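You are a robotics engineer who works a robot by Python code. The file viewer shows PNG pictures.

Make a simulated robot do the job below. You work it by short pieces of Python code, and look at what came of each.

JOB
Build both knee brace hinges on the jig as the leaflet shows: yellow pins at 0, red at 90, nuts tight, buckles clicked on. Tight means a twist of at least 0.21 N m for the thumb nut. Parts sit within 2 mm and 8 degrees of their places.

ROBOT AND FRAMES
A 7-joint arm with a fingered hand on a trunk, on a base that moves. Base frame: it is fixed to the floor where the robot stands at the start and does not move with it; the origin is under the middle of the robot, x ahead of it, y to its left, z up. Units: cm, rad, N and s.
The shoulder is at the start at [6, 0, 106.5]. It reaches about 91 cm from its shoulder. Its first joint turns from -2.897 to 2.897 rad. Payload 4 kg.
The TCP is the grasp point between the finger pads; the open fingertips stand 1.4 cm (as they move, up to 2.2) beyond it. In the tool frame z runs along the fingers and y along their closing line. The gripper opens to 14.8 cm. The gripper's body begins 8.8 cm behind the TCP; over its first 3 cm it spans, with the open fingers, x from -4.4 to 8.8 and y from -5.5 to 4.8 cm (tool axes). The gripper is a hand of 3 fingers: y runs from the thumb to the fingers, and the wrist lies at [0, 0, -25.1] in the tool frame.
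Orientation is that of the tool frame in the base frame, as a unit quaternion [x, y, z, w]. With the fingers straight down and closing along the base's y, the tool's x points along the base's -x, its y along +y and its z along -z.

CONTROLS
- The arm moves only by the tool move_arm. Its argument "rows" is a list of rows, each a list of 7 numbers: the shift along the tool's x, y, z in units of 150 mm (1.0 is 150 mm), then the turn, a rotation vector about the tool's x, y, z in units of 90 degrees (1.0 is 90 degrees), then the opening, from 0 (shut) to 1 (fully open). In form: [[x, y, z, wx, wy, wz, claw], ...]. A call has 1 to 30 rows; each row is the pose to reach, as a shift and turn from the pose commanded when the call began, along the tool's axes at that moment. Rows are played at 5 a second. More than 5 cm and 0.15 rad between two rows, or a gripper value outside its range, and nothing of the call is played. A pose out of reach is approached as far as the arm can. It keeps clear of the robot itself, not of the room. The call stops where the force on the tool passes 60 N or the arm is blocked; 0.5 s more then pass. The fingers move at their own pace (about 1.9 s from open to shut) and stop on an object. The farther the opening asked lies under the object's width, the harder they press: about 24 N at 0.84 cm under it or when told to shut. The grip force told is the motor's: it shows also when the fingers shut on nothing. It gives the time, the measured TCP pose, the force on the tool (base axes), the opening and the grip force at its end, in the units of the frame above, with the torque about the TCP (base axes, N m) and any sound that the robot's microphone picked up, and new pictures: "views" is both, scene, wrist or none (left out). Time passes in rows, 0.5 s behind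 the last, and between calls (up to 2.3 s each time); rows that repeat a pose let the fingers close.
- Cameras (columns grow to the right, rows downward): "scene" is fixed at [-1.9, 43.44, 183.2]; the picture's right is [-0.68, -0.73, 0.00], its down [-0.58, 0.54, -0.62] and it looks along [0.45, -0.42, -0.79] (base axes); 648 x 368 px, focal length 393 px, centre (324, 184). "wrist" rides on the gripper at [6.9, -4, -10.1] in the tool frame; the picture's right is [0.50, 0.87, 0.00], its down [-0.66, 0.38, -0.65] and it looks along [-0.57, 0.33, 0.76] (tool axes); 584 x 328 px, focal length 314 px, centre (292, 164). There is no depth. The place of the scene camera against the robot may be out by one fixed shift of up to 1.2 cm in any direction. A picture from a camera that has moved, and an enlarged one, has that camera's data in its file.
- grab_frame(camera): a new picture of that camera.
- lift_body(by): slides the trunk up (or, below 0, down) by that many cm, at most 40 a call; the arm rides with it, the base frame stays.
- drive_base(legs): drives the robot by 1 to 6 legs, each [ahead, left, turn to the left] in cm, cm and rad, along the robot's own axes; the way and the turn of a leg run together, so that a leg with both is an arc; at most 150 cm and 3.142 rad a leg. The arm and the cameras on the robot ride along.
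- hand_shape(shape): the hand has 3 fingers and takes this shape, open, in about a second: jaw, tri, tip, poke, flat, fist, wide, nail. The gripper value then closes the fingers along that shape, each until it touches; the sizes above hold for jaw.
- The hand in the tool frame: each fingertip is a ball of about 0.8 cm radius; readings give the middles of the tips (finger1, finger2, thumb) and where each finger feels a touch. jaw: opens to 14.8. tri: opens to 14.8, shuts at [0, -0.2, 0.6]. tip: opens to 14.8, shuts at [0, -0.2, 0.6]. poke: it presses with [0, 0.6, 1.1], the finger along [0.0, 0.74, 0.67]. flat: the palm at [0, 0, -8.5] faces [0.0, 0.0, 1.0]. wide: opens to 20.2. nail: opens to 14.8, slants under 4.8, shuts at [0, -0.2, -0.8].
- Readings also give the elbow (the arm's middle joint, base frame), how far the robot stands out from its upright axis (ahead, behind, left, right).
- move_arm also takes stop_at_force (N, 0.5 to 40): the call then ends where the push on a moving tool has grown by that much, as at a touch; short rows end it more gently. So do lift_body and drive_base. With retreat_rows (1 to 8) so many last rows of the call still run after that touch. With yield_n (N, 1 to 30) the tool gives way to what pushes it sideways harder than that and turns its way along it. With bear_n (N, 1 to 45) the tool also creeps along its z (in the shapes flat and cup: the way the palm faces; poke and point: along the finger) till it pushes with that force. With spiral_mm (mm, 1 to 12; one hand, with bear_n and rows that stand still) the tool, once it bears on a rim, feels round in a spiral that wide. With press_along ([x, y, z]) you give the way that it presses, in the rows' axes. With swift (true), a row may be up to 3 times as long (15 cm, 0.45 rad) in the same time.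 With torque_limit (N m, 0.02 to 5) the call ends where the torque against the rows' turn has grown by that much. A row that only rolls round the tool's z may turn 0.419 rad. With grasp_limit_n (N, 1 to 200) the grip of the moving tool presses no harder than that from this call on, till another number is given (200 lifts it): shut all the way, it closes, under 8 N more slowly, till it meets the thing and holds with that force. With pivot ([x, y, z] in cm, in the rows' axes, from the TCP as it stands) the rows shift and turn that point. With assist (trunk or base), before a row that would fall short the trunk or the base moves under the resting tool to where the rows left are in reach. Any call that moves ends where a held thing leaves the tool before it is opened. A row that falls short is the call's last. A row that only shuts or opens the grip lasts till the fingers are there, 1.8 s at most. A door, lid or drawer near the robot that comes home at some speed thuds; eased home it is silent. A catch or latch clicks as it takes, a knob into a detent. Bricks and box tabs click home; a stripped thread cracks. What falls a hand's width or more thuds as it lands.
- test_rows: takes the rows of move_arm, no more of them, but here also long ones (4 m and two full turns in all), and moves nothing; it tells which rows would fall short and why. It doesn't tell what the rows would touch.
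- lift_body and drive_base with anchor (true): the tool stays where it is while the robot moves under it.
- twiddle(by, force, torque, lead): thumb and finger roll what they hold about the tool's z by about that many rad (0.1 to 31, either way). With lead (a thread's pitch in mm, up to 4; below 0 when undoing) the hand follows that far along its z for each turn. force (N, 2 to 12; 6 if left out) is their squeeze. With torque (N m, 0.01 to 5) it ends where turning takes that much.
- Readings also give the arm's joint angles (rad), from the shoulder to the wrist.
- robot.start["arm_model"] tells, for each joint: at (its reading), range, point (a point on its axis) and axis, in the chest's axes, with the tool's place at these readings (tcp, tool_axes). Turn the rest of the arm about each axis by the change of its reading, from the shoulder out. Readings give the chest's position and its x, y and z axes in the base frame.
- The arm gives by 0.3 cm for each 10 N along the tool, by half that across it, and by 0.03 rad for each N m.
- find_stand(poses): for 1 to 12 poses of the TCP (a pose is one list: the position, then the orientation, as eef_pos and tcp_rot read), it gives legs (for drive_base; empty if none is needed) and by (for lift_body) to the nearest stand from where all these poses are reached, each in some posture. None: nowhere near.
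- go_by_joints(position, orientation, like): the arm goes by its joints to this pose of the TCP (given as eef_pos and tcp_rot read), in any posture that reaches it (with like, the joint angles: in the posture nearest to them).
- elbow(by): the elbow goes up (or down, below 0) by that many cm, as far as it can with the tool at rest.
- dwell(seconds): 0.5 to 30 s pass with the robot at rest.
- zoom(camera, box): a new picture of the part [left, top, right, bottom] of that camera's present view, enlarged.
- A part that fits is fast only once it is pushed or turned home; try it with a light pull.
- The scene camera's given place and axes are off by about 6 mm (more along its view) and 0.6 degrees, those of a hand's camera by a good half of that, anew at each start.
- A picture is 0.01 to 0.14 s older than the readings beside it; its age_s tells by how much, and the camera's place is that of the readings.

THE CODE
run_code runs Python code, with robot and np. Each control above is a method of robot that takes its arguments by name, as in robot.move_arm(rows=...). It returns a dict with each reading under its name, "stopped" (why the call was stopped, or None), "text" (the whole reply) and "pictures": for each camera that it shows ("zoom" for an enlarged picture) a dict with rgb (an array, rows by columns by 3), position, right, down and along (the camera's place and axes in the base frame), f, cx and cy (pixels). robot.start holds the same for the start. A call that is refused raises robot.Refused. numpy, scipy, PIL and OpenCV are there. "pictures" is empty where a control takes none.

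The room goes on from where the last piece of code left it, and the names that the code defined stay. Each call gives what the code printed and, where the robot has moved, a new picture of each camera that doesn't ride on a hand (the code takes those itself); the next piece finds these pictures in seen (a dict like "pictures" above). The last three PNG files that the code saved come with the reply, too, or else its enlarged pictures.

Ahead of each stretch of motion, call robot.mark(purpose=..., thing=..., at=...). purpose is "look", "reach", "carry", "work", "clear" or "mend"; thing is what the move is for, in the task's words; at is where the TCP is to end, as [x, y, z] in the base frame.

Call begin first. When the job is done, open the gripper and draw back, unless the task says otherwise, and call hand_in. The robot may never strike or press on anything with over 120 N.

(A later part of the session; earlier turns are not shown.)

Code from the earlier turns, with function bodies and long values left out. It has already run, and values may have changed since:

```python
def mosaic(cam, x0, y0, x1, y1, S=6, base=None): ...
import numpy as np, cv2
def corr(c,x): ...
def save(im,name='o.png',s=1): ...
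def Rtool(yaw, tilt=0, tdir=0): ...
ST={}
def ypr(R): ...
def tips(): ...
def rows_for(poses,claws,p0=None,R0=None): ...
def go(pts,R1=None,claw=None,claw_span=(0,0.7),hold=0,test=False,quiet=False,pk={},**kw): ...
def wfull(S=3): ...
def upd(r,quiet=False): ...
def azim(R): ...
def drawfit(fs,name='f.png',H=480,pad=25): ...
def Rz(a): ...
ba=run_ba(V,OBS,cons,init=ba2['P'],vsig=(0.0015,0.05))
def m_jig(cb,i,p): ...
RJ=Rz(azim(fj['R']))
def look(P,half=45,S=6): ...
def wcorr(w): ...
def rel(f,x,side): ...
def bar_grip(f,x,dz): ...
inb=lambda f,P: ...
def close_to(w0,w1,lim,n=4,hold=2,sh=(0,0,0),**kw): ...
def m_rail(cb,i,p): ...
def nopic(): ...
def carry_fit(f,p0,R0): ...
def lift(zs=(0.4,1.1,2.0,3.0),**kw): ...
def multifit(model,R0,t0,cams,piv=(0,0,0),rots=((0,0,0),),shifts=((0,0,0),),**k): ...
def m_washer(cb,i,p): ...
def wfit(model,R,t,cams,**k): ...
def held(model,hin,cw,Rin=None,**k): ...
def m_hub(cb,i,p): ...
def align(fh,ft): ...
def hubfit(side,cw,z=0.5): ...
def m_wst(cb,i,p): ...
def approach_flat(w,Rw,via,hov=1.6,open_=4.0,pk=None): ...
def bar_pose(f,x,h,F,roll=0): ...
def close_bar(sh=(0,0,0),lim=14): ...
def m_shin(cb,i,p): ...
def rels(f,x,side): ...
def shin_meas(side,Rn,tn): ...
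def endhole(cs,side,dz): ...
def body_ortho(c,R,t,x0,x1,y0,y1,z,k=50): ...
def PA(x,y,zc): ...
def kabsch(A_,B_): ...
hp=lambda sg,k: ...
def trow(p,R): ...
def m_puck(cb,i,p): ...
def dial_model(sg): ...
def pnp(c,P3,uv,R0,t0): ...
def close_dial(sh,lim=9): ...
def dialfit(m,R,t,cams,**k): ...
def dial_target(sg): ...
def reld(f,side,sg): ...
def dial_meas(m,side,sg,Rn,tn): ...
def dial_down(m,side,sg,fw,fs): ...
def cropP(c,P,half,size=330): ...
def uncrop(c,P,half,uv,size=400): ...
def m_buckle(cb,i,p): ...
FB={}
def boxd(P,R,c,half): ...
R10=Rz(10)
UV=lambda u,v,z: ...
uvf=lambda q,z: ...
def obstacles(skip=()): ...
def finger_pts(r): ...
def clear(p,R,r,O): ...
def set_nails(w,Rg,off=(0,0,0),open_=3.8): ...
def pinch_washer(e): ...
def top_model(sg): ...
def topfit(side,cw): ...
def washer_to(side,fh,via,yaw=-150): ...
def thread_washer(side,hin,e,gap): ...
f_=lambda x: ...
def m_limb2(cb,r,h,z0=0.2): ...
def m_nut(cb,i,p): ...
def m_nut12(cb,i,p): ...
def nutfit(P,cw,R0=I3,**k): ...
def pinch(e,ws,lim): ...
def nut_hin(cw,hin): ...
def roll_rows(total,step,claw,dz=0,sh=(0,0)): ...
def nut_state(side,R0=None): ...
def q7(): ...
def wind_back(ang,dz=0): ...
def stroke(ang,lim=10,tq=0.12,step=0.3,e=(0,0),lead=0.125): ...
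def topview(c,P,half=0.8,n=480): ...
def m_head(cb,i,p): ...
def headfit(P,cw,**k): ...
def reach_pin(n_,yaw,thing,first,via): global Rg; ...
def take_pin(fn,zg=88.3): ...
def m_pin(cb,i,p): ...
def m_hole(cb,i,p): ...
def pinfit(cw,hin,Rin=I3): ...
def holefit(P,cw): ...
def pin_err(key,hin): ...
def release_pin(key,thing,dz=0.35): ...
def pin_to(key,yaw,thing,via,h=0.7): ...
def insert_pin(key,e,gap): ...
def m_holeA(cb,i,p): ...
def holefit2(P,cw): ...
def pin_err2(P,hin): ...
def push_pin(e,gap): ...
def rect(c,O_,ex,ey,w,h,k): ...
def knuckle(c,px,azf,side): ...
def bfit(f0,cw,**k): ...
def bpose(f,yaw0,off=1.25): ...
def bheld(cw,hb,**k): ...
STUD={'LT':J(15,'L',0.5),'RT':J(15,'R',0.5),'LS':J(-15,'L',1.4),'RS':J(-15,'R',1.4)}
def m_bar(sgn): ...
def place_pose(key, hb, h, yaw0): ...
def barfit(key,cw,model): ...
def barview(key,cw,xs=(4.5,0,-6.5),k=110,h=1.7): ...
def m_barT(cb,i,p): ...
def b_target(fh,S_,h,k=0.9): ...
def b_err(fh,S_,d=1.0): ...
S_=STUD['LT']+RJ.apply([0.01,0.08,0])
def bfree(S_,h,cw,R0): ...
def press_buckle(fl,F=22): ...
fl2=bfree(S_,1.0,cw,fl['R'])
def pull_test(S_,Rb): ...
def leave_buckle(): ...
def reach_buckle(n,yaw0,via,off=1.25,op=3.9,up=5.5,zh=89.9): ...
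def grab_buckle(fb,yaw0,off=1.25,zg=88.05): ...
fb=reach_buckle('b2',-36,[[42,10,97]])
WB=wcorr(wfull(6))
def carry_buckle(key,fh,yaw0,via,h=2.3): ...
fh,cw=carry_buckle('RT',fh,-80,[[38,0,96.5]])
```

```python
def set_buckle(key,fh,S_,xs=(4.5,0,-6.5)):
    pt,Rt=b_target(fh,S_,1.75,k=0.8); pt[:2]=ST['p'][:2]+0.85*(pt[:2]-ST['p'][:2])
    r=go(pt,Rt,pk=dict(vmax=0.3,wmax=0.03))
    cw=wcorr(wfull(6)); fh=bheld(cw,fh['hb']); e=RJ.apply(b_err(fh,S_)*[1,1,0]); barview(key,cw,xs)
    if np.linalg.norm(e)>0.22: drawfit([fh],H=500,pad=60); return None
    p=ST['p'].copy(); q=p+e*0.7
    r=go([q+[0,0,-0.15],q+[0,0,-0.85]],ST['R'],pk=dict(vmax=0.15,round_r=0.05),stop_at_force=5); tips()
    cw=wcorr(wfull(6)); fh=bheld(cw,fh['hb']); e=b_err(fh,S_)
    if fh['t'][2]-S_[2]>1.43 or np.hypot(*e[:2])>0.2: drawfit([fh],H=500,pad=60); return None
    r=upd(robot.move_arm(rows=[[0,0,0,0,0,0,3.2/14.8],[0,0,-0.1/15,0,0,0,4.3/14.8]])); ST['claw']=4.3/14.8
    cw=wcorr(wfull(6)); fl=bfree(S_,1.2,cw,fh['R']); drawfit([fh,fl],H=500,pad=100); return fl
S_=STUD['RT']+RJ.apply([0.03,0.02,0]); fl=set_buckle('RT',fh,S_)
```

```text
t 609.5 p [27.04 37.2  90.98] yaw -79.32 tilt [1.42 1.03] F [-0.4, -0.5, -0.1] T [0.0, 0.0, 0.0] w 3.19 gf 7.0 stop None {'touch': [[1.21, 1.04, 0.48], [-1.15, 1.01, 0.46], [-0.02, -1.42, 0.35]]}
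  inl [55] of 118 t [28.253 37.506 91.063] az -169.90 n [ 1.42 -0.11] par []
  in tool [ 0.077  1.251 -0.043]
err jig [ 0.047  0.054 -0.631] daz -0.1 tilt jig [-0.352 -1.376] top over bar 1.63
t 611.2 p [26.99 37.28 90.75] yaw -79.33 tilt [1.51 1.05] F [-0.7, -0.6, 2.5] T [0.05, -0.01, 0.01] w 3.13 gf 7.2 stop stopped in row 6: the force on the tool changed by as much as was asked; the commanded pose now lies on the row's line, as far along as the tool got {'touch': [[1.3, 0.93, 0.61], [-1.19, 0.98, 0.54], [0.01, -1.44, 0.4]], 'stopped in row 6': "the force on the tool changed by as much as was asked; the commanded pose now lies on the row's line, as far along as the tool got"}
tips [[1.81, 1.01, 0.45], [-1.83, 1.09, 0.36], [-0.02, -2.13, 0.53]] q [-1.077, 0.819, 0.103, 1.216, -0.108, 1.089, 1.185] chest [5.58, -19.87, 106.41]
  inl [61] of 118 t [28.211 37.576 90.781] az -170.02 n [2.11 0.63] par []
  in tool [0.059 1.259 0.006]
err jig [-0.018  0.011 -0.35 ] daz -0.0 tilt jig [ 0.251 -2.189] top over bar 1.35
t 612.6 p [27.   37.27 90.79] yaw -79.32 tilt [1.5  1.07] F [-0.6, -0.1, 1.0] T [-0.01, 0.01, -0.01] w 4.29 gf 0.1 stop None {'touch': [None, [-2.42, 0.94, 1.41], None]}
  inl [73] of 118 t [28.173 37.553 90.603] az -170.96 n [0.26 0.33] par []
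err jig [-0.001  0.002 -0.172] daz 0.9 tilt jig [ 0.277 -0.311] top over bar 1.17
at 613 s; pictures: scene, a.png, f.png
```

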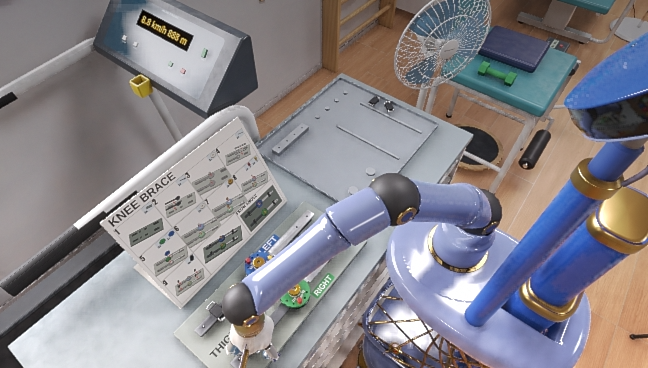

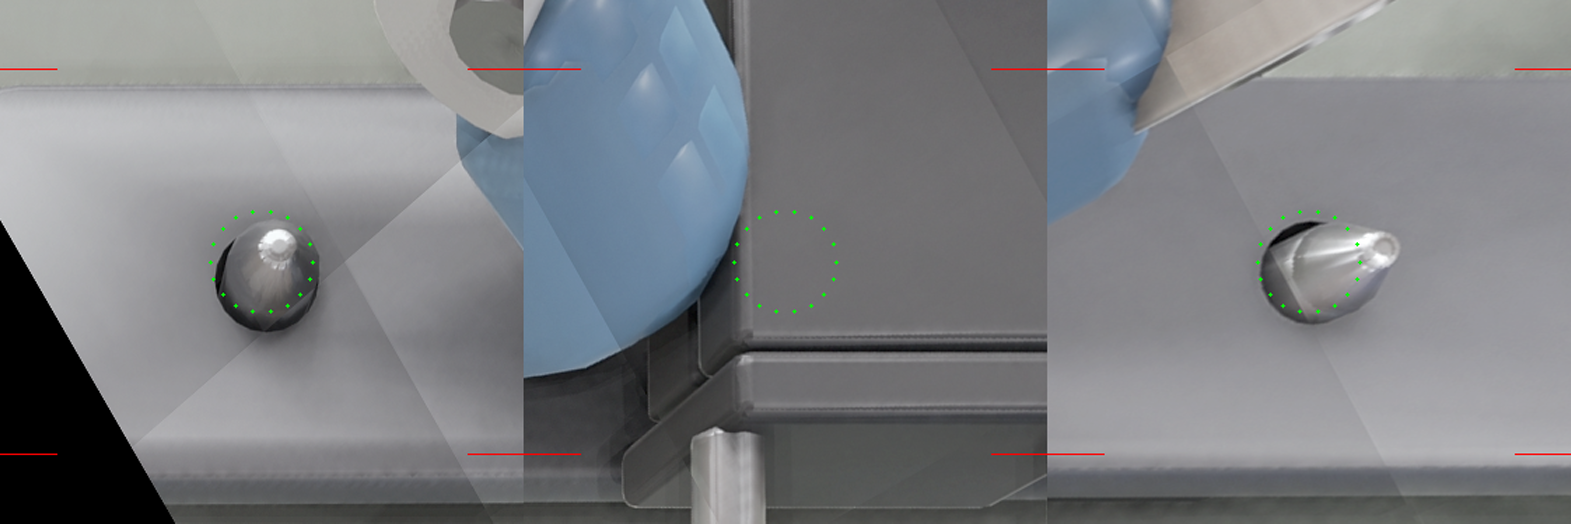

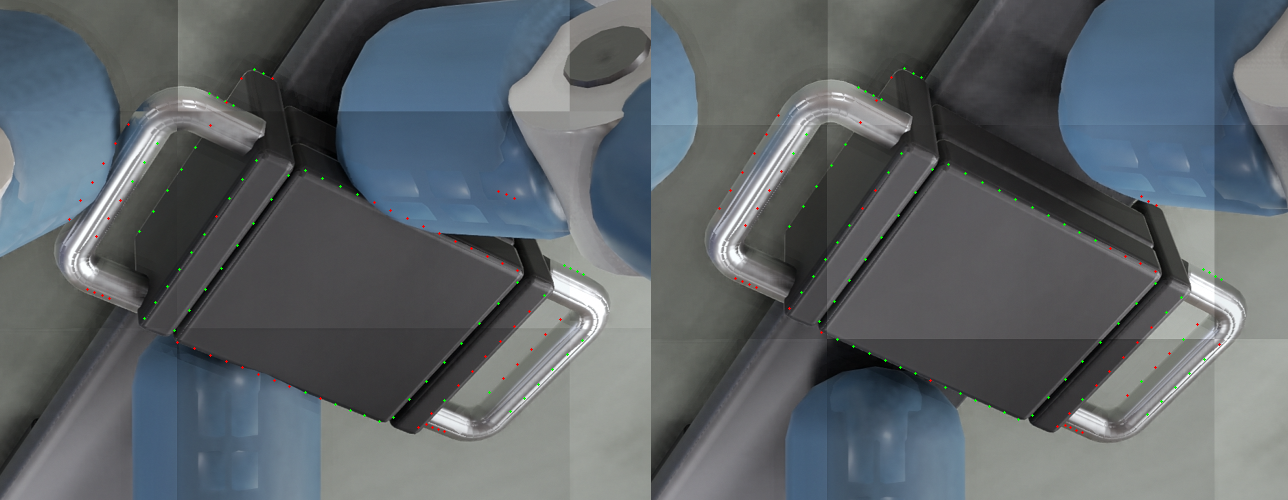

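```python
r=press_buckle(fl)
if r.get('heard'):
    r,f0,f1=pull_test(S_,fl['R'])
else:
    cw=wcorr(wfull(6)); fl2=bfree(S_,1.0,cw,fl['R']); drawfit([fl2],H=700,pad=150)
```

```text
t 614.5 p [28.24 37.41 92.52] yaw -79.37 tilt [0.19 0.12] F [0.0, -0.3, 0.4] T [-0.02, 0.02, 0.0] w 0.61 gf 2.2 stop None 
t 616.8 p [28.24 37.85 91.96] yaw -79.36 tilt [-0.1   0.06] F [0.4, 0.2, 4.5] T [0.03, 0.06, 0.0] w 0.26 gf 0.1 stop stopped in row 9: the force on the tool changed by as much as was asked; the commanded pose now lies on the row's line, as far along as the tool got {'touch': [[0.61, 0.5, 1.53], [-0.56, 0.51, 1.58], [-0.14, -1.09, 1.47]], 'heard': 'snap', 'stopped in row 9': "the force on the tool changed by as much as was asked; the commanded pose now lies on the row's line, as far along as the tool got"}
tips [[0.81, 0.48, 0.59], [-0.74, 0.38, 0.58], [-0.03, -0.99, 0.64]] q [-1.049, 0.855, 0.112, 1.103, -0.089, 1.187, 1.147] chest [5.58, -19.88, 106.39]
TCP over rest height -0.04298816214983958
t 618.8 p [26.83 37.25 90.9 ] yaw -79.34 tilt [-0.04  0.05] F [0.3, -0.1, 8.0] T [0.0, -0.09, -0.01] w 4.02 gf 0.0 stop None {'touch': [[2.4, 1.37, 1.46], [-2.43, 1.47, 1.46], None]}
tips [[2.5, 1.37, 0.56], [-2.5, 1.43, 0.6], [0.0, -2.79, 0.56]] q [-1.066, 0.836, 0.112, 1.18, -0.091, 1.131, 1.171] chest [5.57, -19.9, 106.42]
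  inl [73] of 118 t [28.129 37.555 90.492] az -170.84 n [-0.35  0.37] par []
err jig [-0.009 -0.031 -0.061] daz 0.8 tilt jig [0.423 0.28 ] top over bar 1.06
t 621.4 p [26.85 37.19 90.73] yaw -79.33 tilt [-0.06 -0.12] F [-0.7, -0.7, 3.6] T [-0.02, 0.01, 0.02] w 3.02 gf 7.1 stop None {'mean force': [-0.5, -0.68, 2.16], 'touch': [[1.2, 1.0, 0.52], [-1.24, 1.06, 0.71], [0.08, -1.31, 0.61]]}
tips [[1.82, 1.03, 0.39], [-1.86, 1.01, 0.37], [0.0, -1.87, 0.43]] q [-1.066, 0.84, 0.112, 1.178, -0.089, 1.133, 1.169] chest [5.57, -19.89, 106.41]
t 622.9 p [26.78 37.31 91.02] yaw -79.34 tilt [-0.23 -0.18] F [0.1, 0.0, -1.8] T [-0.03, 0.03, 0.0] w 2.94 gf 6.8 stop None {'mean force': [-0.29, -0.88, -2.83], 'touch': [[1.23, 1.06, 0.54], [-1.22, 1.07, 0.44], [0.03, -1.31, 0.71]]}
tips [[1.76, 1.07, 0.46], [-1.81, 1.02, 0.57], [0.08, -1.78, 0.37]] q [-1.066, 0.836, 0.112, 1.173, -0.089, 1.14, 1.169] chest [5.58, -19.85, 106.41]
  inl [55] of 118 t [28.148 37.524 90.586] az -171.23 n [-0.32  0.61] par []
err jig [ 0.03  -0.019 -0.154] daz 1.2 tilt jig [0.66  0.207] top over bar 1.15
at 623 s; pictures: scene, f.png
```

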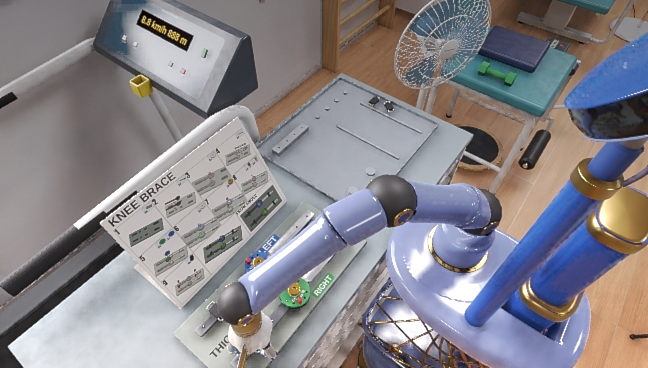

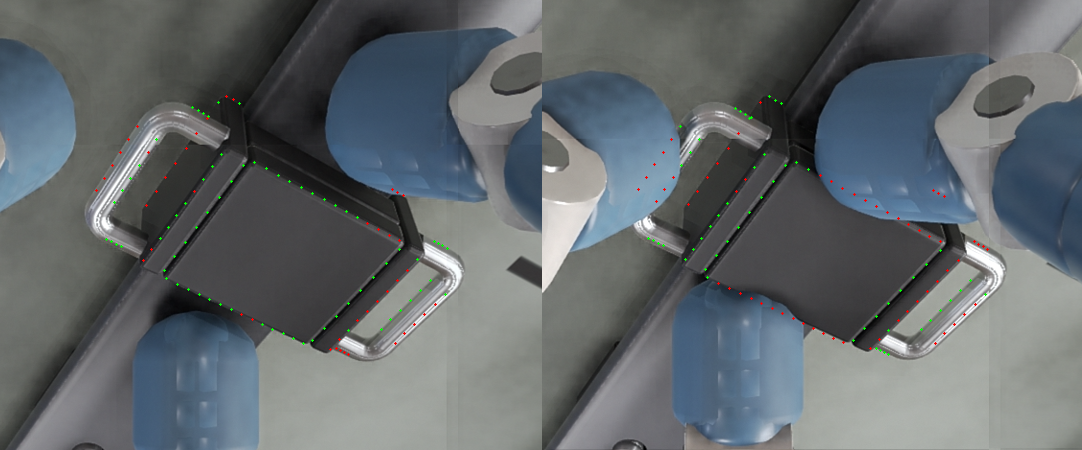

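```python
ct=corr(mosaic('scene',335,80,410,130,S=6),ba['xs'])
def uvview(c,z,u0=49,u1=67,v0=-66,v1=-54,k=48):
    im=rect(c,UV(u0,v1,z),UV(1,0,0),UV(0,-1,0),u1-u0,v1-v0,k); im=((im/255.)**0.7*255).astype(np.uint8).copy()
    for v in range(v0,v1+1): cv2.line(im,(0,int((v1-v)*k)),(25,int((v1-v)*k)),(255,0,0),1); cv2.putText(im,str(v),(26,int((v1-v)*k)+4),0,0.4,(255,0,0),1); cv2.line(im,(im.shape[1]-25,int((v1-v)*k)),(im.shape[1],int((v1-v)*k)),(255,0,0),1)
    for u in range(u0,u1+1): cv2.line(im,(int((u-u0)*k),0),(int((u-u0)*k),15),(255,0,0),1); cv2.putText(im,str(u),(int((u-u0)*k)-8,28),0,0.4,(255,0,0),1)
    return im
save(np.vstack([np.hstack([uvview(c,z_) for c in (ct,WB)]) for z_ in (87.7,86.5)]),'a.png',1)
for n in ('b3','b4'):
    f=multifit(m_buckle,FB[n]['R'],FB[n]['t'],[ct],sr=(0.002,0.002,0.05),st=(0.3,0.3,0.003),ranges=(0.2,0.12,0.06,0.04)); print(R10.inv().apply(f['t']),azim(f['R'])-10)
```

```text
inl [73] of 118 t [ 63.71  -50.129  87.924] az 153.40 n [0.01 0.04] par []
[ 54.037 -60.43   87.924] 143.3965027556608
  inl [91] of 118 t [ 69.674 -48.366  87.924] az -83.71 n [-0.03 -0.03] par []
[ 60.217 -59.73   87.924] -93.71385265774042
at 623 s; pictures: a.png
```

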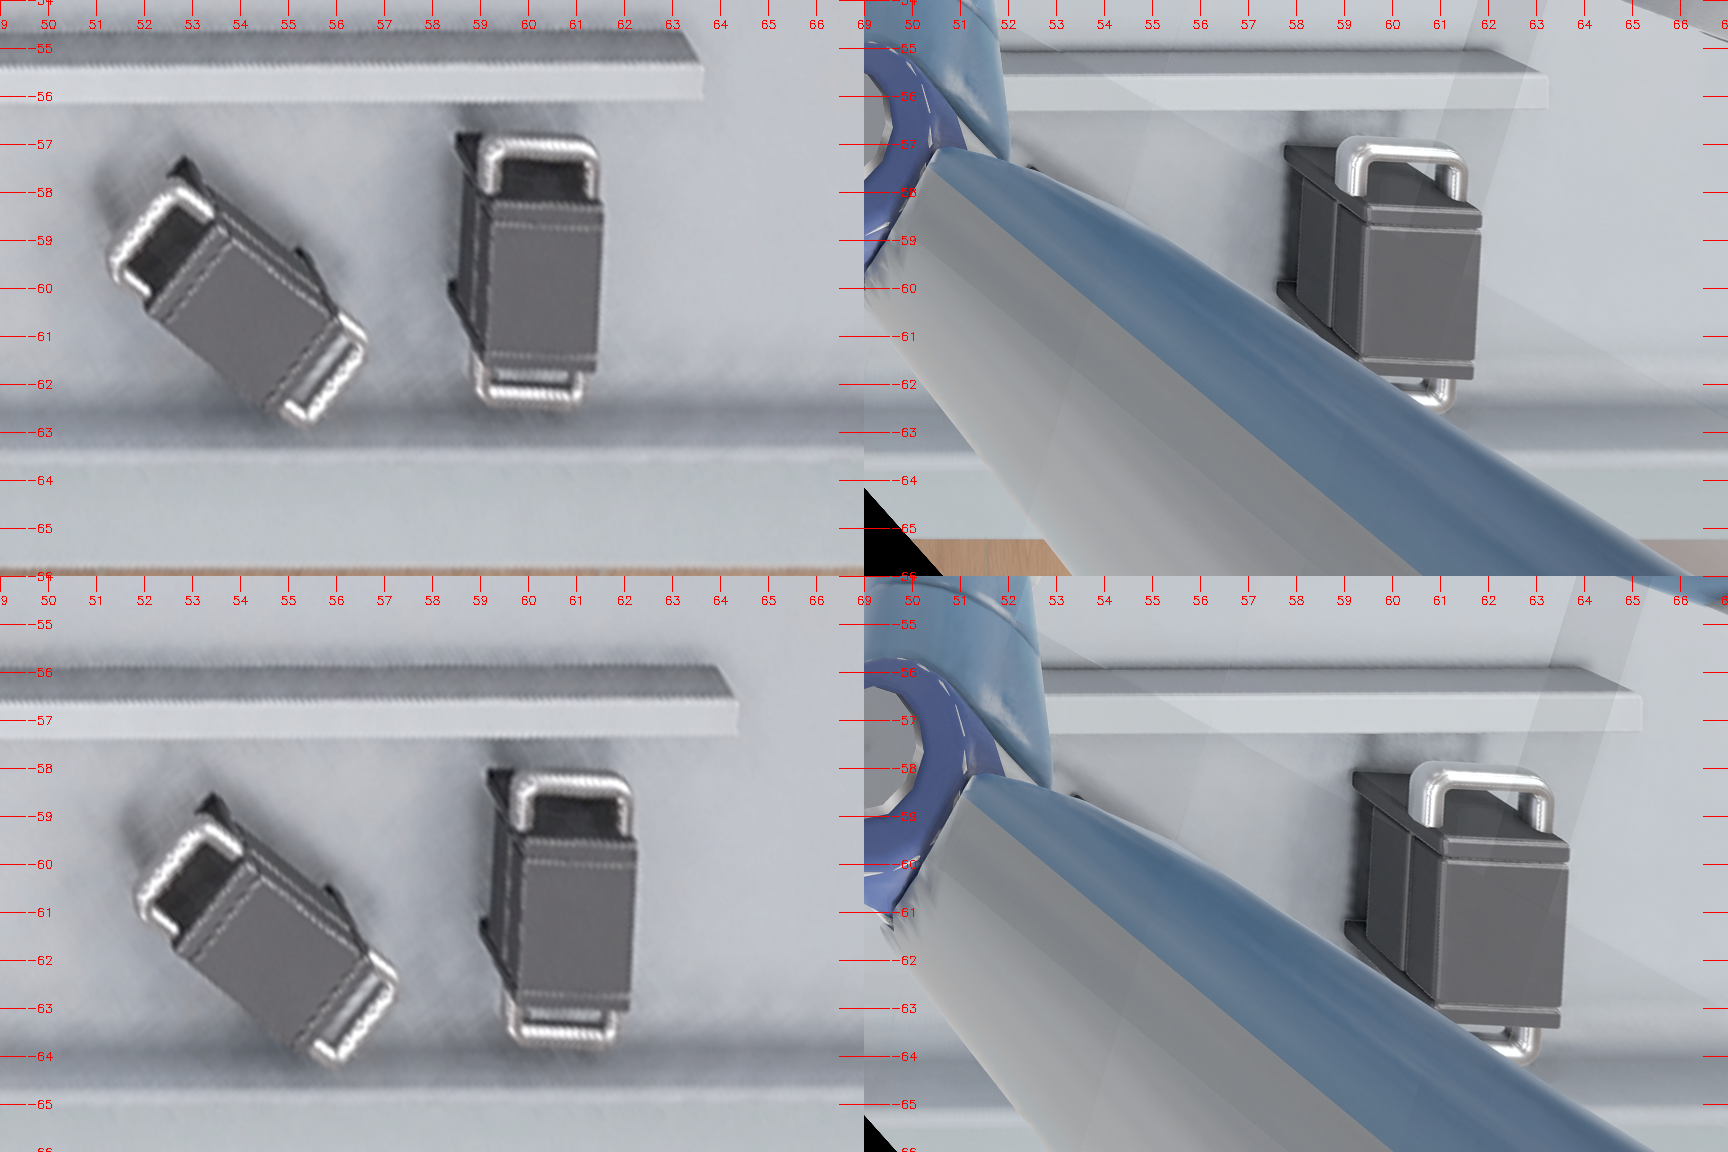

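```python
FB['b3']=dict(FB['b3'],R=Rz(153.4),t=np.array([63.76,-50.17,87.924]))
leave_buckle()
t,Rg,yaw=bpose(FB['b3'],-117,2.0); print(yaw); d=8.0; lf=np.array([-np.sin(0.173),np.cos(0.173),0])
robot.mark(purpose='reach',thing='buckle',at=list(t+[0,0,88.05])); p=ST['p'].copy()
r=go([p+[0,0,5.5],[38,0,97],t+d*lf+[-2,5,92.5],t+d*lf+[0,0,90.6]],Rg,claw=3.65/14.8,claw_span=(0.2,0.7),pk=dict(vmax=4.2,round_r=3,rot_span=(0.1,0.9)))
r=upd(robot.drive_base(legs=[[0,-d,0]])); print(r['robot x, y, heading'],R10.inv().apply(r['chest position'])); tips()
cw=wcorr(wfull(6)); fb=bfit(FB['b3'],cw); print(R10.inv().apply(fb['t']),ST['R'].inv().apply(fb['t']-ST['p']))
drawfit([fb],H=500,pad=250); save(np.hstack([uvview(cw,87.7,u0=46,u1=63),uvview(cw,87.24,u0=46,u1=63)]),'a.png',1)
```

```text
-116.6
t 629.7 p [ 60.88 -41.43  90.7 ] yaw -116.31 tilt [0.01 0.06] F [-0.8, -0.2, 0.2] T [-0.01, 0.03, 0.02] w 3.63 gf 0.1 stop None 
t 631.1 p [ 62.24 -49.26  90.66] yaw -116.22 tilt [ 0.02 -0.07] F [-1.5, 0.4, -0.4] T [-0.03, 0.02, -0.01] w 3.63 gf 0.1 stop None 
[6.72, -28.07, 0.173] [  1.909 -28.565 106.47 ]
tips [[2.27, 1.31, 0.6], [-2.33, 1.31, 0.64], [0.01, -2.57, 0.57]] q [0.347, 0.749, -0.401, 1.408, 0.312, 1.047, -0.175] chest [6.84, -27.8, 106.47]
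  inl [44] of 118 t [ 63.735 -50.078  87.924] az 150.63 n [-0.04  0.03] par []
[ 54.071 -60.384  87.924] [-0.069  1.704  2.736]
at 631 s; pictures: scene, f.png, a.png
```

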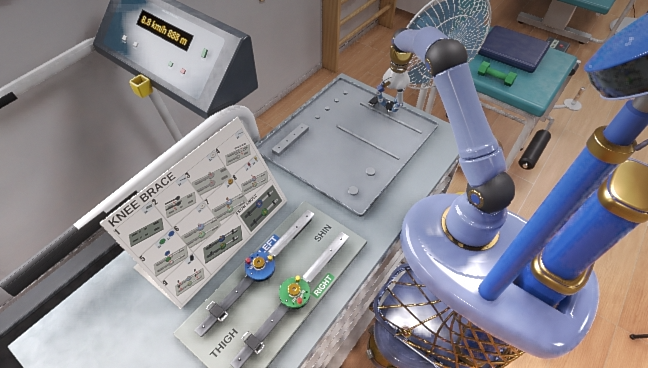

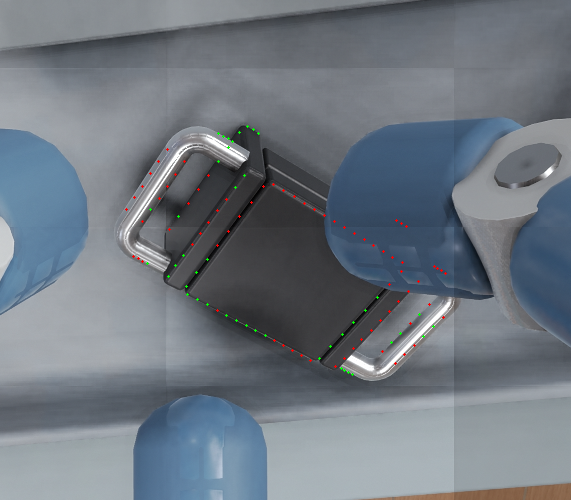

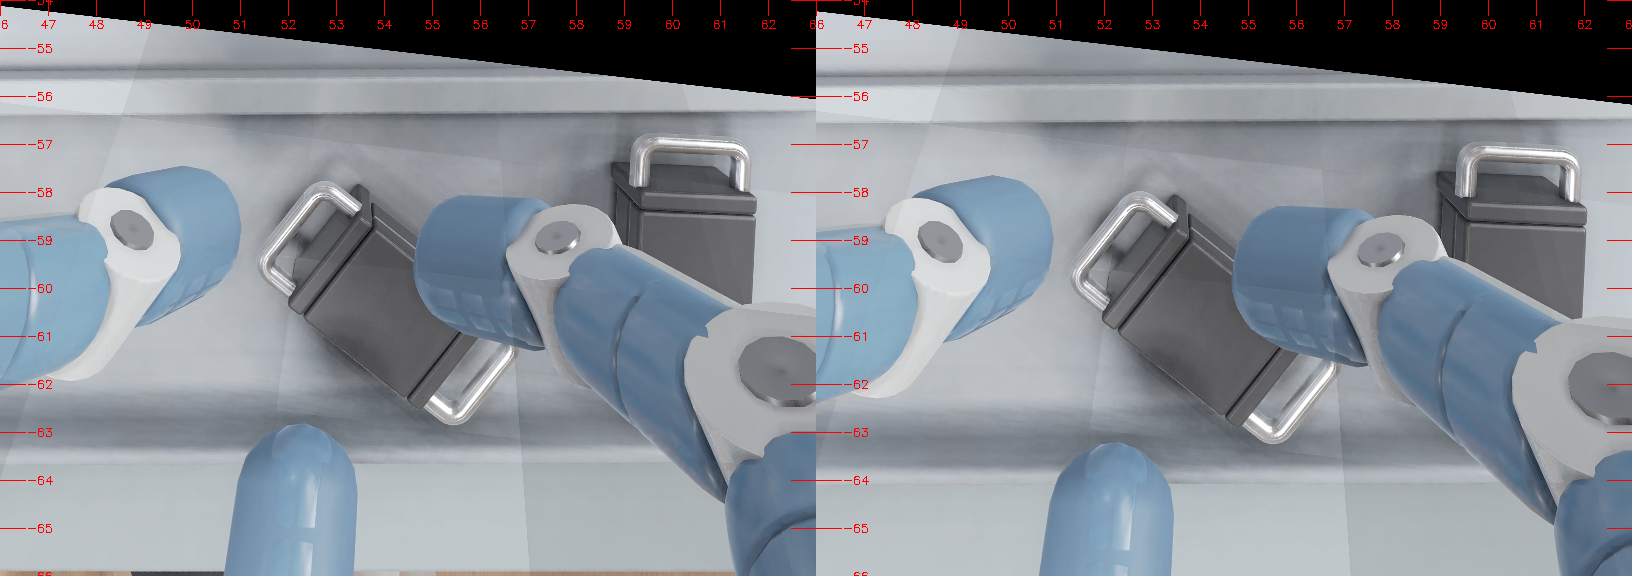

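```python
fb=wfit(m_buckle,Rz(152.6),FB['b3']['t'],[cw],sr=(0.002,0.002,0.02),st=(0.3,0.3,0.003),shifts=[(a,b,0) for a in (-0.1,0,0.1) for b in (-0.1,0,0.1)],ranges=(0.1,0.06,0.04))
t,Rg,yaw=bpose(fb,-117,2.05); t=t+Rg.apply([0.08,0,0]); print(R10.inv().apply(t+Rg.apply([-2.3,1.3,0])))
t=ST['p']*[1,1,0]+0.9*(t-ST['p']*[1,1,0])
r=go([t+[0,0,89.6],t+[0,0,88.12]],Rg,pk=dict(vmax=0.5,round_r=0.2),stop_at_force=3); tips()
cw=wcorr(wfull()); fb=bfit(fb,cw,sr=(0.002,0.002,0.02)); e=ST['R'].inv().apply(fb['t']-ST['p']); print(e)
drawfit([fb],H=500,pad=200)
```

```text
inl [50] of 118 t [ 63.764 -50.09   87.924] az 152.26 n [ 0.02 -0.05] par []
[ 52.145 -61.698   0.   ]
t 633.0 p [ 62.04 -49.09  88.15] yaw -117.8 tilt [-0.01 -0.05] F [-0.7, -0.9, -0.6] T [-0.01, 0.0, 0.01] w 3.63 gf 0.0 stop None 
tips [[2.27, 1.31, 0.6], [-2.33, 1.31, 0.64], [0.01, -2.57, 0.57]] q [0.347, 0.778, -0.394, 1.44, 0.328, 0.988, -0.161] chest [6.84, -27.78, 106.47]
  inl [52] of 118 t [ 63.698 -50.144  87.924] az 150.65 n [-0.05 -0.02] par []
[-0.159  1.959  0.229]
at 633 s; pictures: scene, f.png
```

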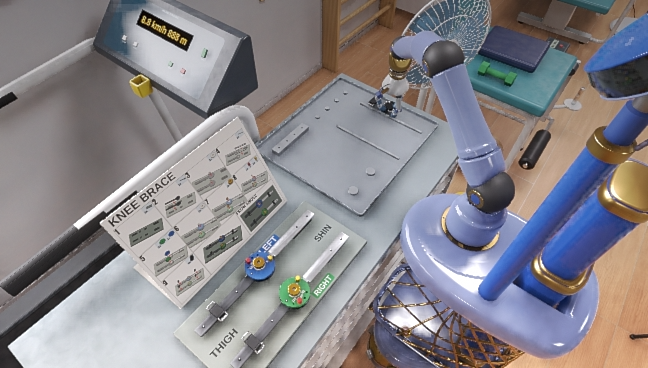

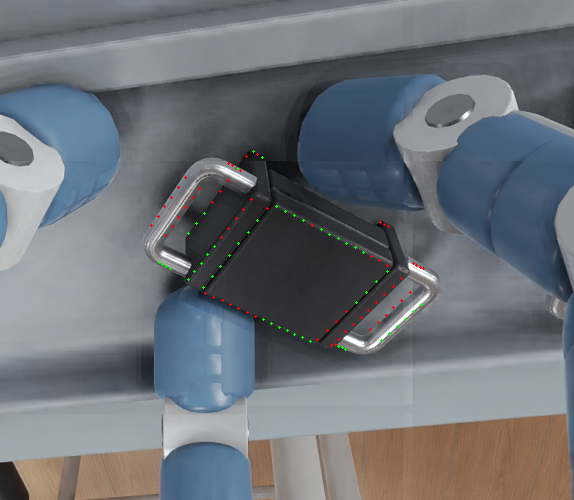

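```python
ws=(3.5,3.3,3.1,2.9,2.7,2.7,2.7); fr=(0.3,0.65,0.9,1,1,1,1)
r=upd(robot.move_arm(rows=[[-0.09*f_/15,0.6*f_/15,0.08*f_/15,0,0,0,w_/14.8] for w_,f_ in zip(ws,fr)],grasp_limit_n=7)); tips()
ST['claw']=0; r=lift((0.0,0.3,0.8,1.5,2.3))
cw=wcorr(wfull()); fh=bheld(cw,(ST['R'].inv()*Rz(152.2),np.array([0,1.25,0.05]))); drawfit([fh],H=450,pad=100); WB=wcorr(wfull(6))
```

```text
t 635.0 p [ 62.51 -49.43  87.97] yaw -117.79 tilt [ 0.09 -0.11] F [0.4, -0.3, -0.1] T [0.02, 0.03, 0.0] w 2.9 gf 5.3 stop None {'mean force': [-0.03, 0.18, 0.24], 'touch': [[1.23, 0.93, 0.45], [-1.2, 0.9, 0.49], [-0.01, -1.21, 0.35]]}
tips [[1.86, 0.85, 0.53], [-1.82, 0.94, 0.43], [-0.01, -1.93, 0.37]] q [0.356, 0.796, -0.393, 1.412, 0.33, 0.998, -0.161] chest [6.83, -27.78, 106.47]
t 636.5 p [ 62.48 -49.45  90.42] yaw -117.8 tilt [-0.03 -0.01] F [-0.3, 0.5, -0.2] T [0.01, 0.0, 0.02] w 2.84 gf 6.9 stop None {'touch': [[1.17, 0.91, 0.52], [-1.2, 0.89, 0.54], [0.06, -1.09, 0.18]]}
tips [[1.74, 0.91, 0.5], [-1.66, 0.9, 0.49], [0.02, -1.68, 0.39]] q [0.353, 0.763, -0.401, 1.393, 0.316, 1.049, -0.15] chest [6.84, -27.79, 106.47]
  inl [62] of 118 t [ 63.84  -50.134  90.4  ] az 151.21 n [ 3.32 -3.23] par []
  in tool [0.03  1.521 0.015]
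at 637 s; pictures: scene, f.png
```

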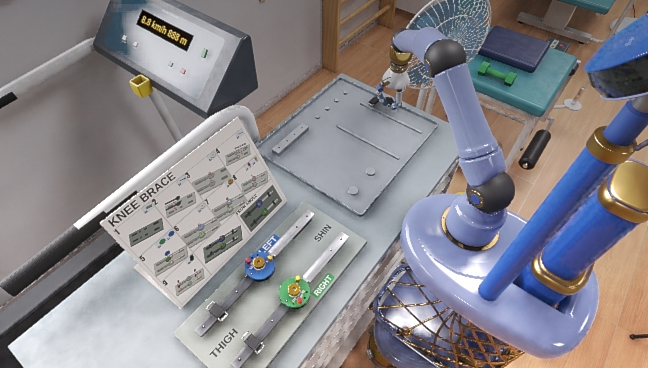

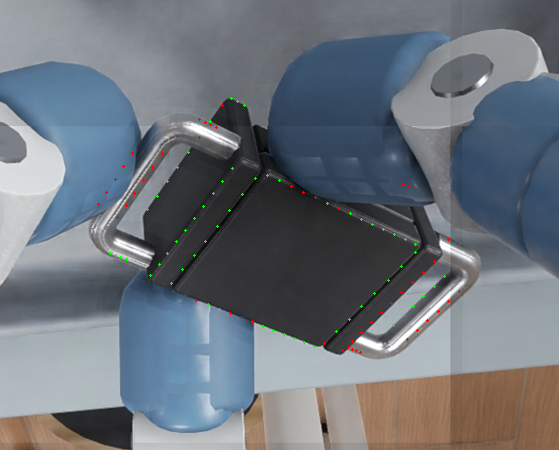

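```python
fh,cw=carry_buckle('LS',fh,-80,[[51,-18,95.5]],h=2.4); barview('LS',cw,xs=(4.0,-4.5,-6.5)); save(cw['rgb'],'c.png',0.35)
```

```text
[43.717  9.731 92.747] -79.03465891002001 every row is in reach
t 641.3 p [43.77  9.77 92.79] yaw -79.25 tilt [ 0.07 -0.03] F [-0.9, -0.3, 0.2] T [0.02, -0.01, 0.01] w 2.72 gf 7.1 stop None {'touch': [[1.28, 0.89, 0.57], [-1.11, 0.95, 0.56], [0.06, -1.09, 0.23]]}
tips [[1.83, 0.96, 0.55], [-1.66, 0.9, 0.49], [0.02, -1.68, 0.39]] q [-0.728, 0.51, -0.045, 1.696, 0.026, 0.935, 0.66] chest [6.83, -27.77, 106.45]
  inl [61] of 118 t [45.3   10.189 92.824] az -169.63 n [4.38 1.06] par []
  in tool [ 0.125  1.581 -0.031]
err jig [-0.116  0.04  -1.496] daz -0.4 tilt jig [ 0.289 -4.494] top over bar 2.49
at 641 s; pictures: scene, f.png, a.png, c.png
```

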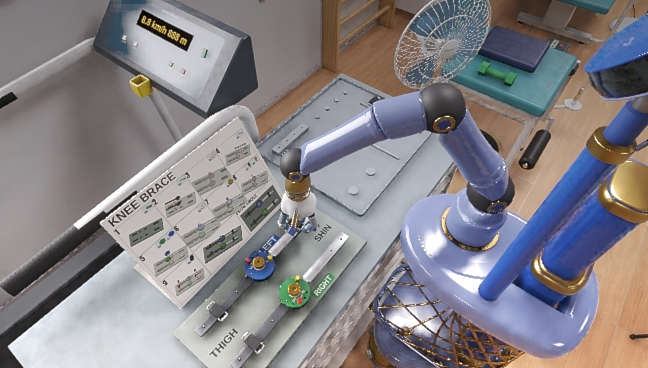

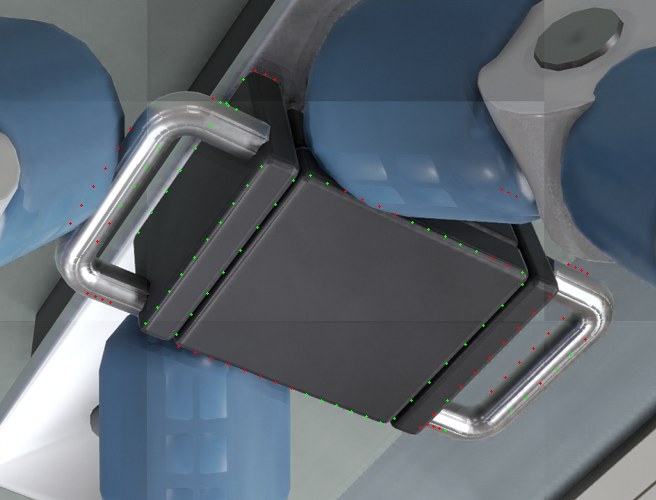

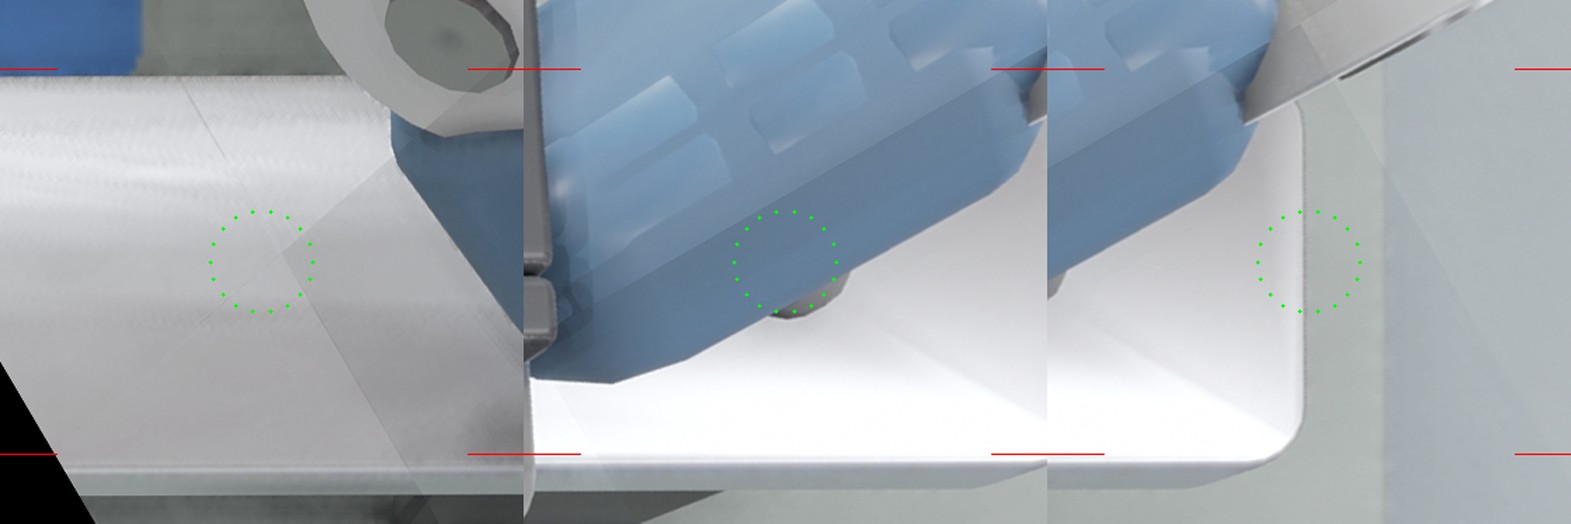

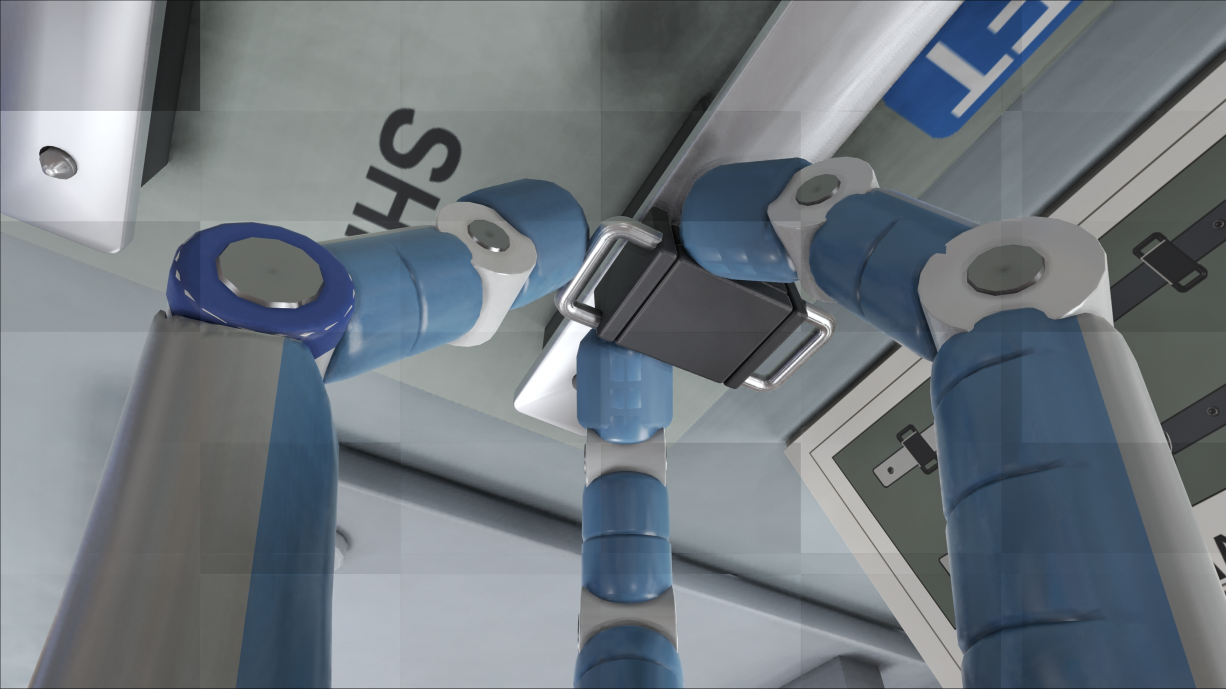

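```python
cj=corr(mosaic('scene',310,220,365,270,S=6),ba['xs']); barview('RS',cj,xs=(0,-4.5,-6.5))
```

```text
at 641 s; pictures: a.png
```

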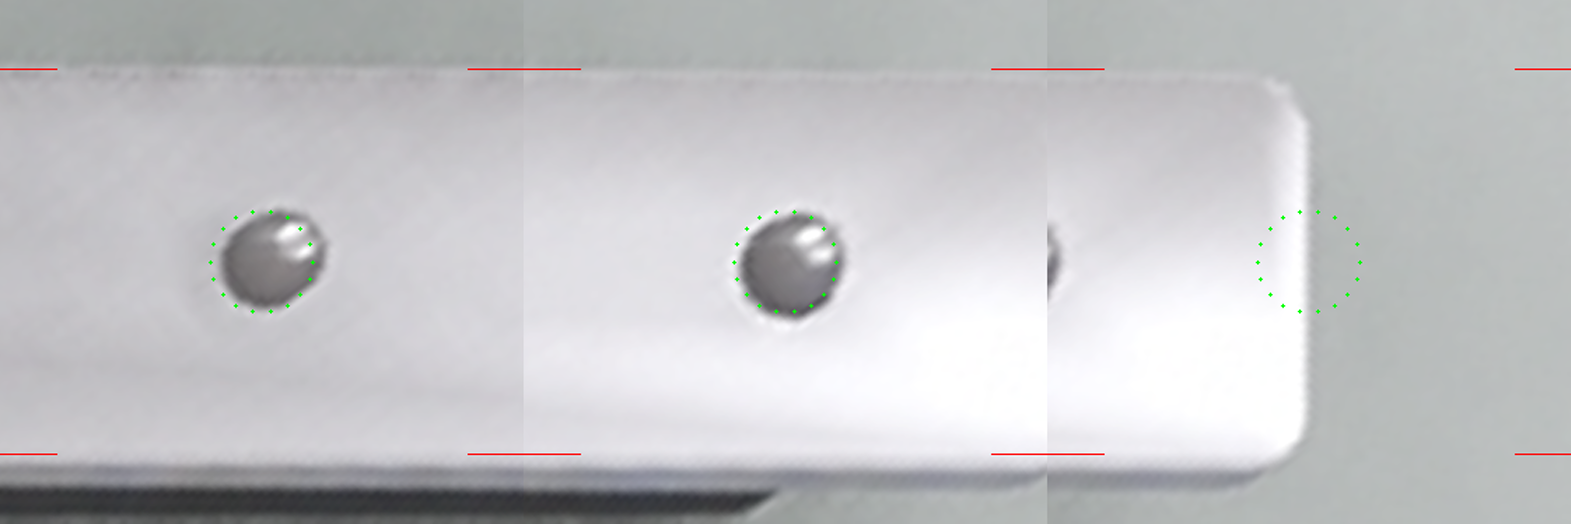

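```python
S_=STUD['LS']+RJ.apply([0.01,0.06,0]); fl=set_buckle('LS',fh,S_,xs=(4.0,-4.5,-6.5))
```

```text
t 642.6 p [43.73  9.6  91.91] yaw -79.72 tilt [3.3  0.93] F [-0.1, -0.1, 0.1] T [-0.03, 0.03, 0.01] w 2.72 gf 7.1 stop None {'touch': [[1.29, 1.04, 0.53], [-1.09, 0.92, 0.49], [0.0, -1.09, 0.39]]}
  inl [56] of 118 t [45.208 10.055 92.129] az -170.07 n [ 1.46 -0.55] par []
  in tool [ 0.181  1.542 -0.128]
err jig [-0.008  0.041 -0.798] daz 0.0 tilt jig [-0.791 -1.342] top over bar 1.80
t 644.2 p [43.72  9.58 91.73] yaw -79.69 tilt [3.26 0.93] F [-0.8, 1.0, 2.0] T [0.0, -0.02, -0.01] w 2.72 gf 7.2 stop stopped in row 5: the force on the tool changed by as much as was asked; the commanded pose now lies on the row's line, as far along as the tool got {'touch': [[1.42, 0.88, 0.65], [-1.2, 0.9, 0.49], [0.01, -0.97, 0.29]], 'stopped in row 5': "the force on the tool changed by as much as was asked; the commanded pose now lies on the row's line, as far along as the tool got"}
tips [[1.83, 0.96, 0.55], [-1.66, 0.9, 0.49], [0.02, -1.68, 0.39]] q [-0.757, 0.492, -0.061, 1.77, -0.005, 0.833, 0.703] chest [6.82, -27.78, 106.45]
  inl [58] of 118 t [45.23  10.003 91.918] az -171.38 n [2.17 0.83] par []
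  in tool [ 0.148  1.566 -0.093]
err jig [ 0.068  0.038 -0.588] daz 1.3 tilt jig [ 0.444 -2.277] top over bar 1.59
at 644 s; pictures: scene, a.png, f.png
```

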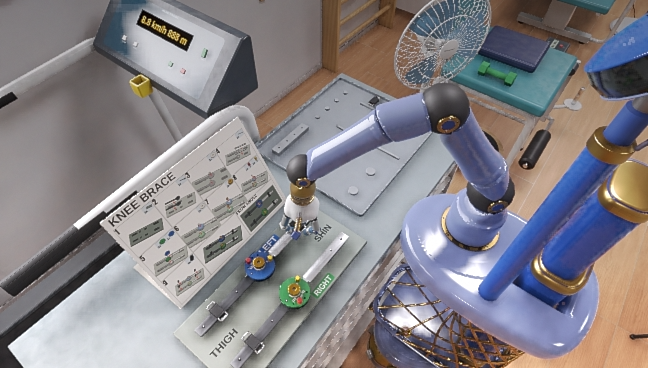

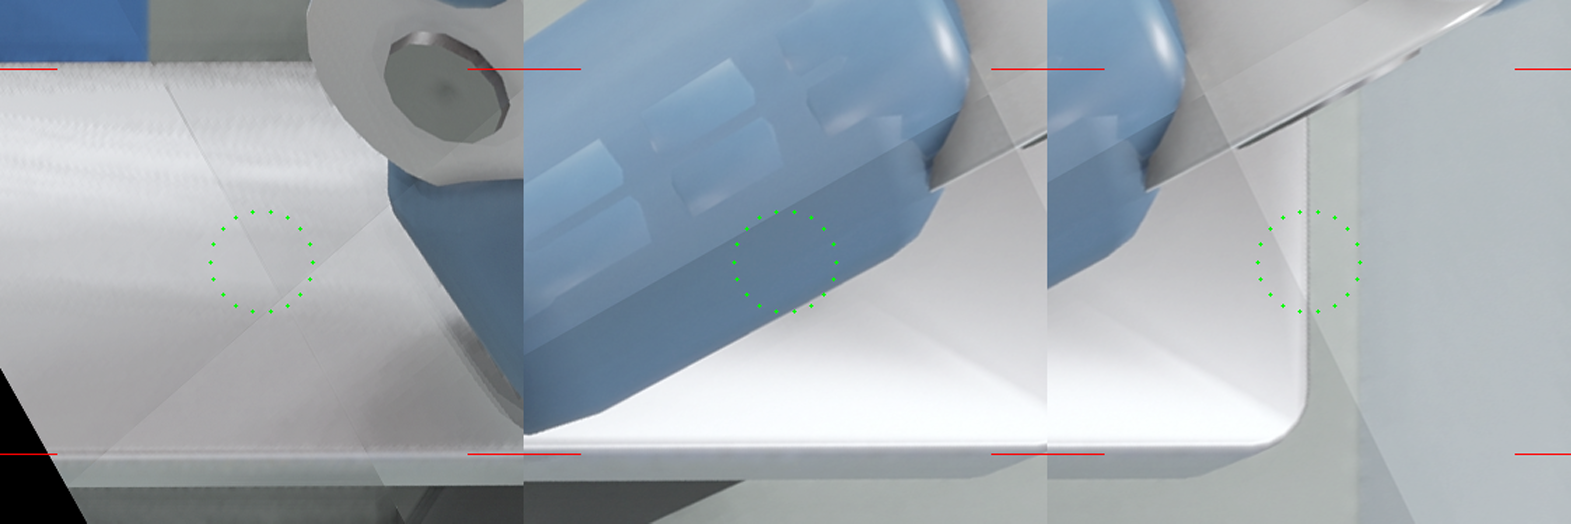

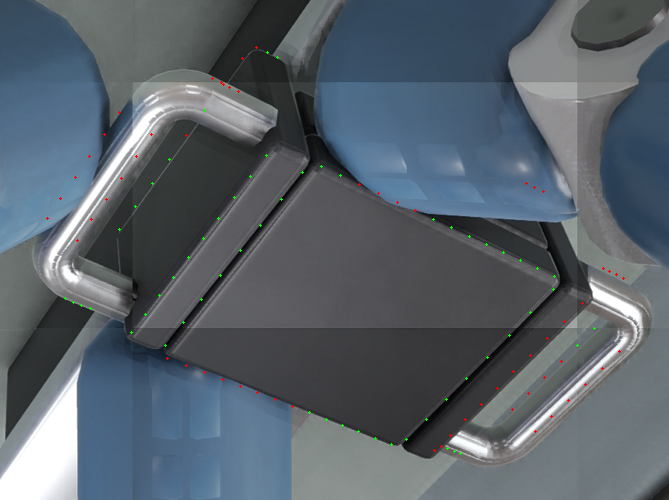

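```python
cw=wcorr(wfull(6)); 
for z_ in (-0.1,0.0,0.08):
    f=bheld(cw,(ST['R'].inv()*Rz(-170.3),np.array([0.1,1.55,z_])),st=(0.2,0.2,0.04),sr=(0.03,0.03,0.03)); b_err(f,STUD['LS'])
barview('LS',cw,xs=(4.0,0,-6.5)); drawfit([f],H=700,pad=100)
```

```text
inl [58] of 118 t [45.238  9.999 91.907] az -171.38 n [2.1  0.87] par []
  in tool [ 0.142  1.573 -0.082]
err jig [ 0.065 -0.014 -0.576] daz 1.3 tilt jig [ 0.49  -2.221] top over bar 1.58
  inl [56] of 118 t [45.297  9.96  91.823] az -171.60 n [1.29 1.04] par []
  in tool [0.093 1.618 0.004]
err jig [ 0.119  0.05  -0.492] daz 1.6 tilt jig [ 0.797 -1.455] top over bar 1.49
  inl [58] of 118 t [45.315  9.934 91.769] az -172.06 n [2.05 1.96] par []
  in tool [0.064 1.628 0.059]
err jig [ 0.16   0.047 -0.439] daz 2.0 tilt jig [ 1.57 -2.36] top over bar 1.44
at 644 s; pictures: a.png, f.png
```

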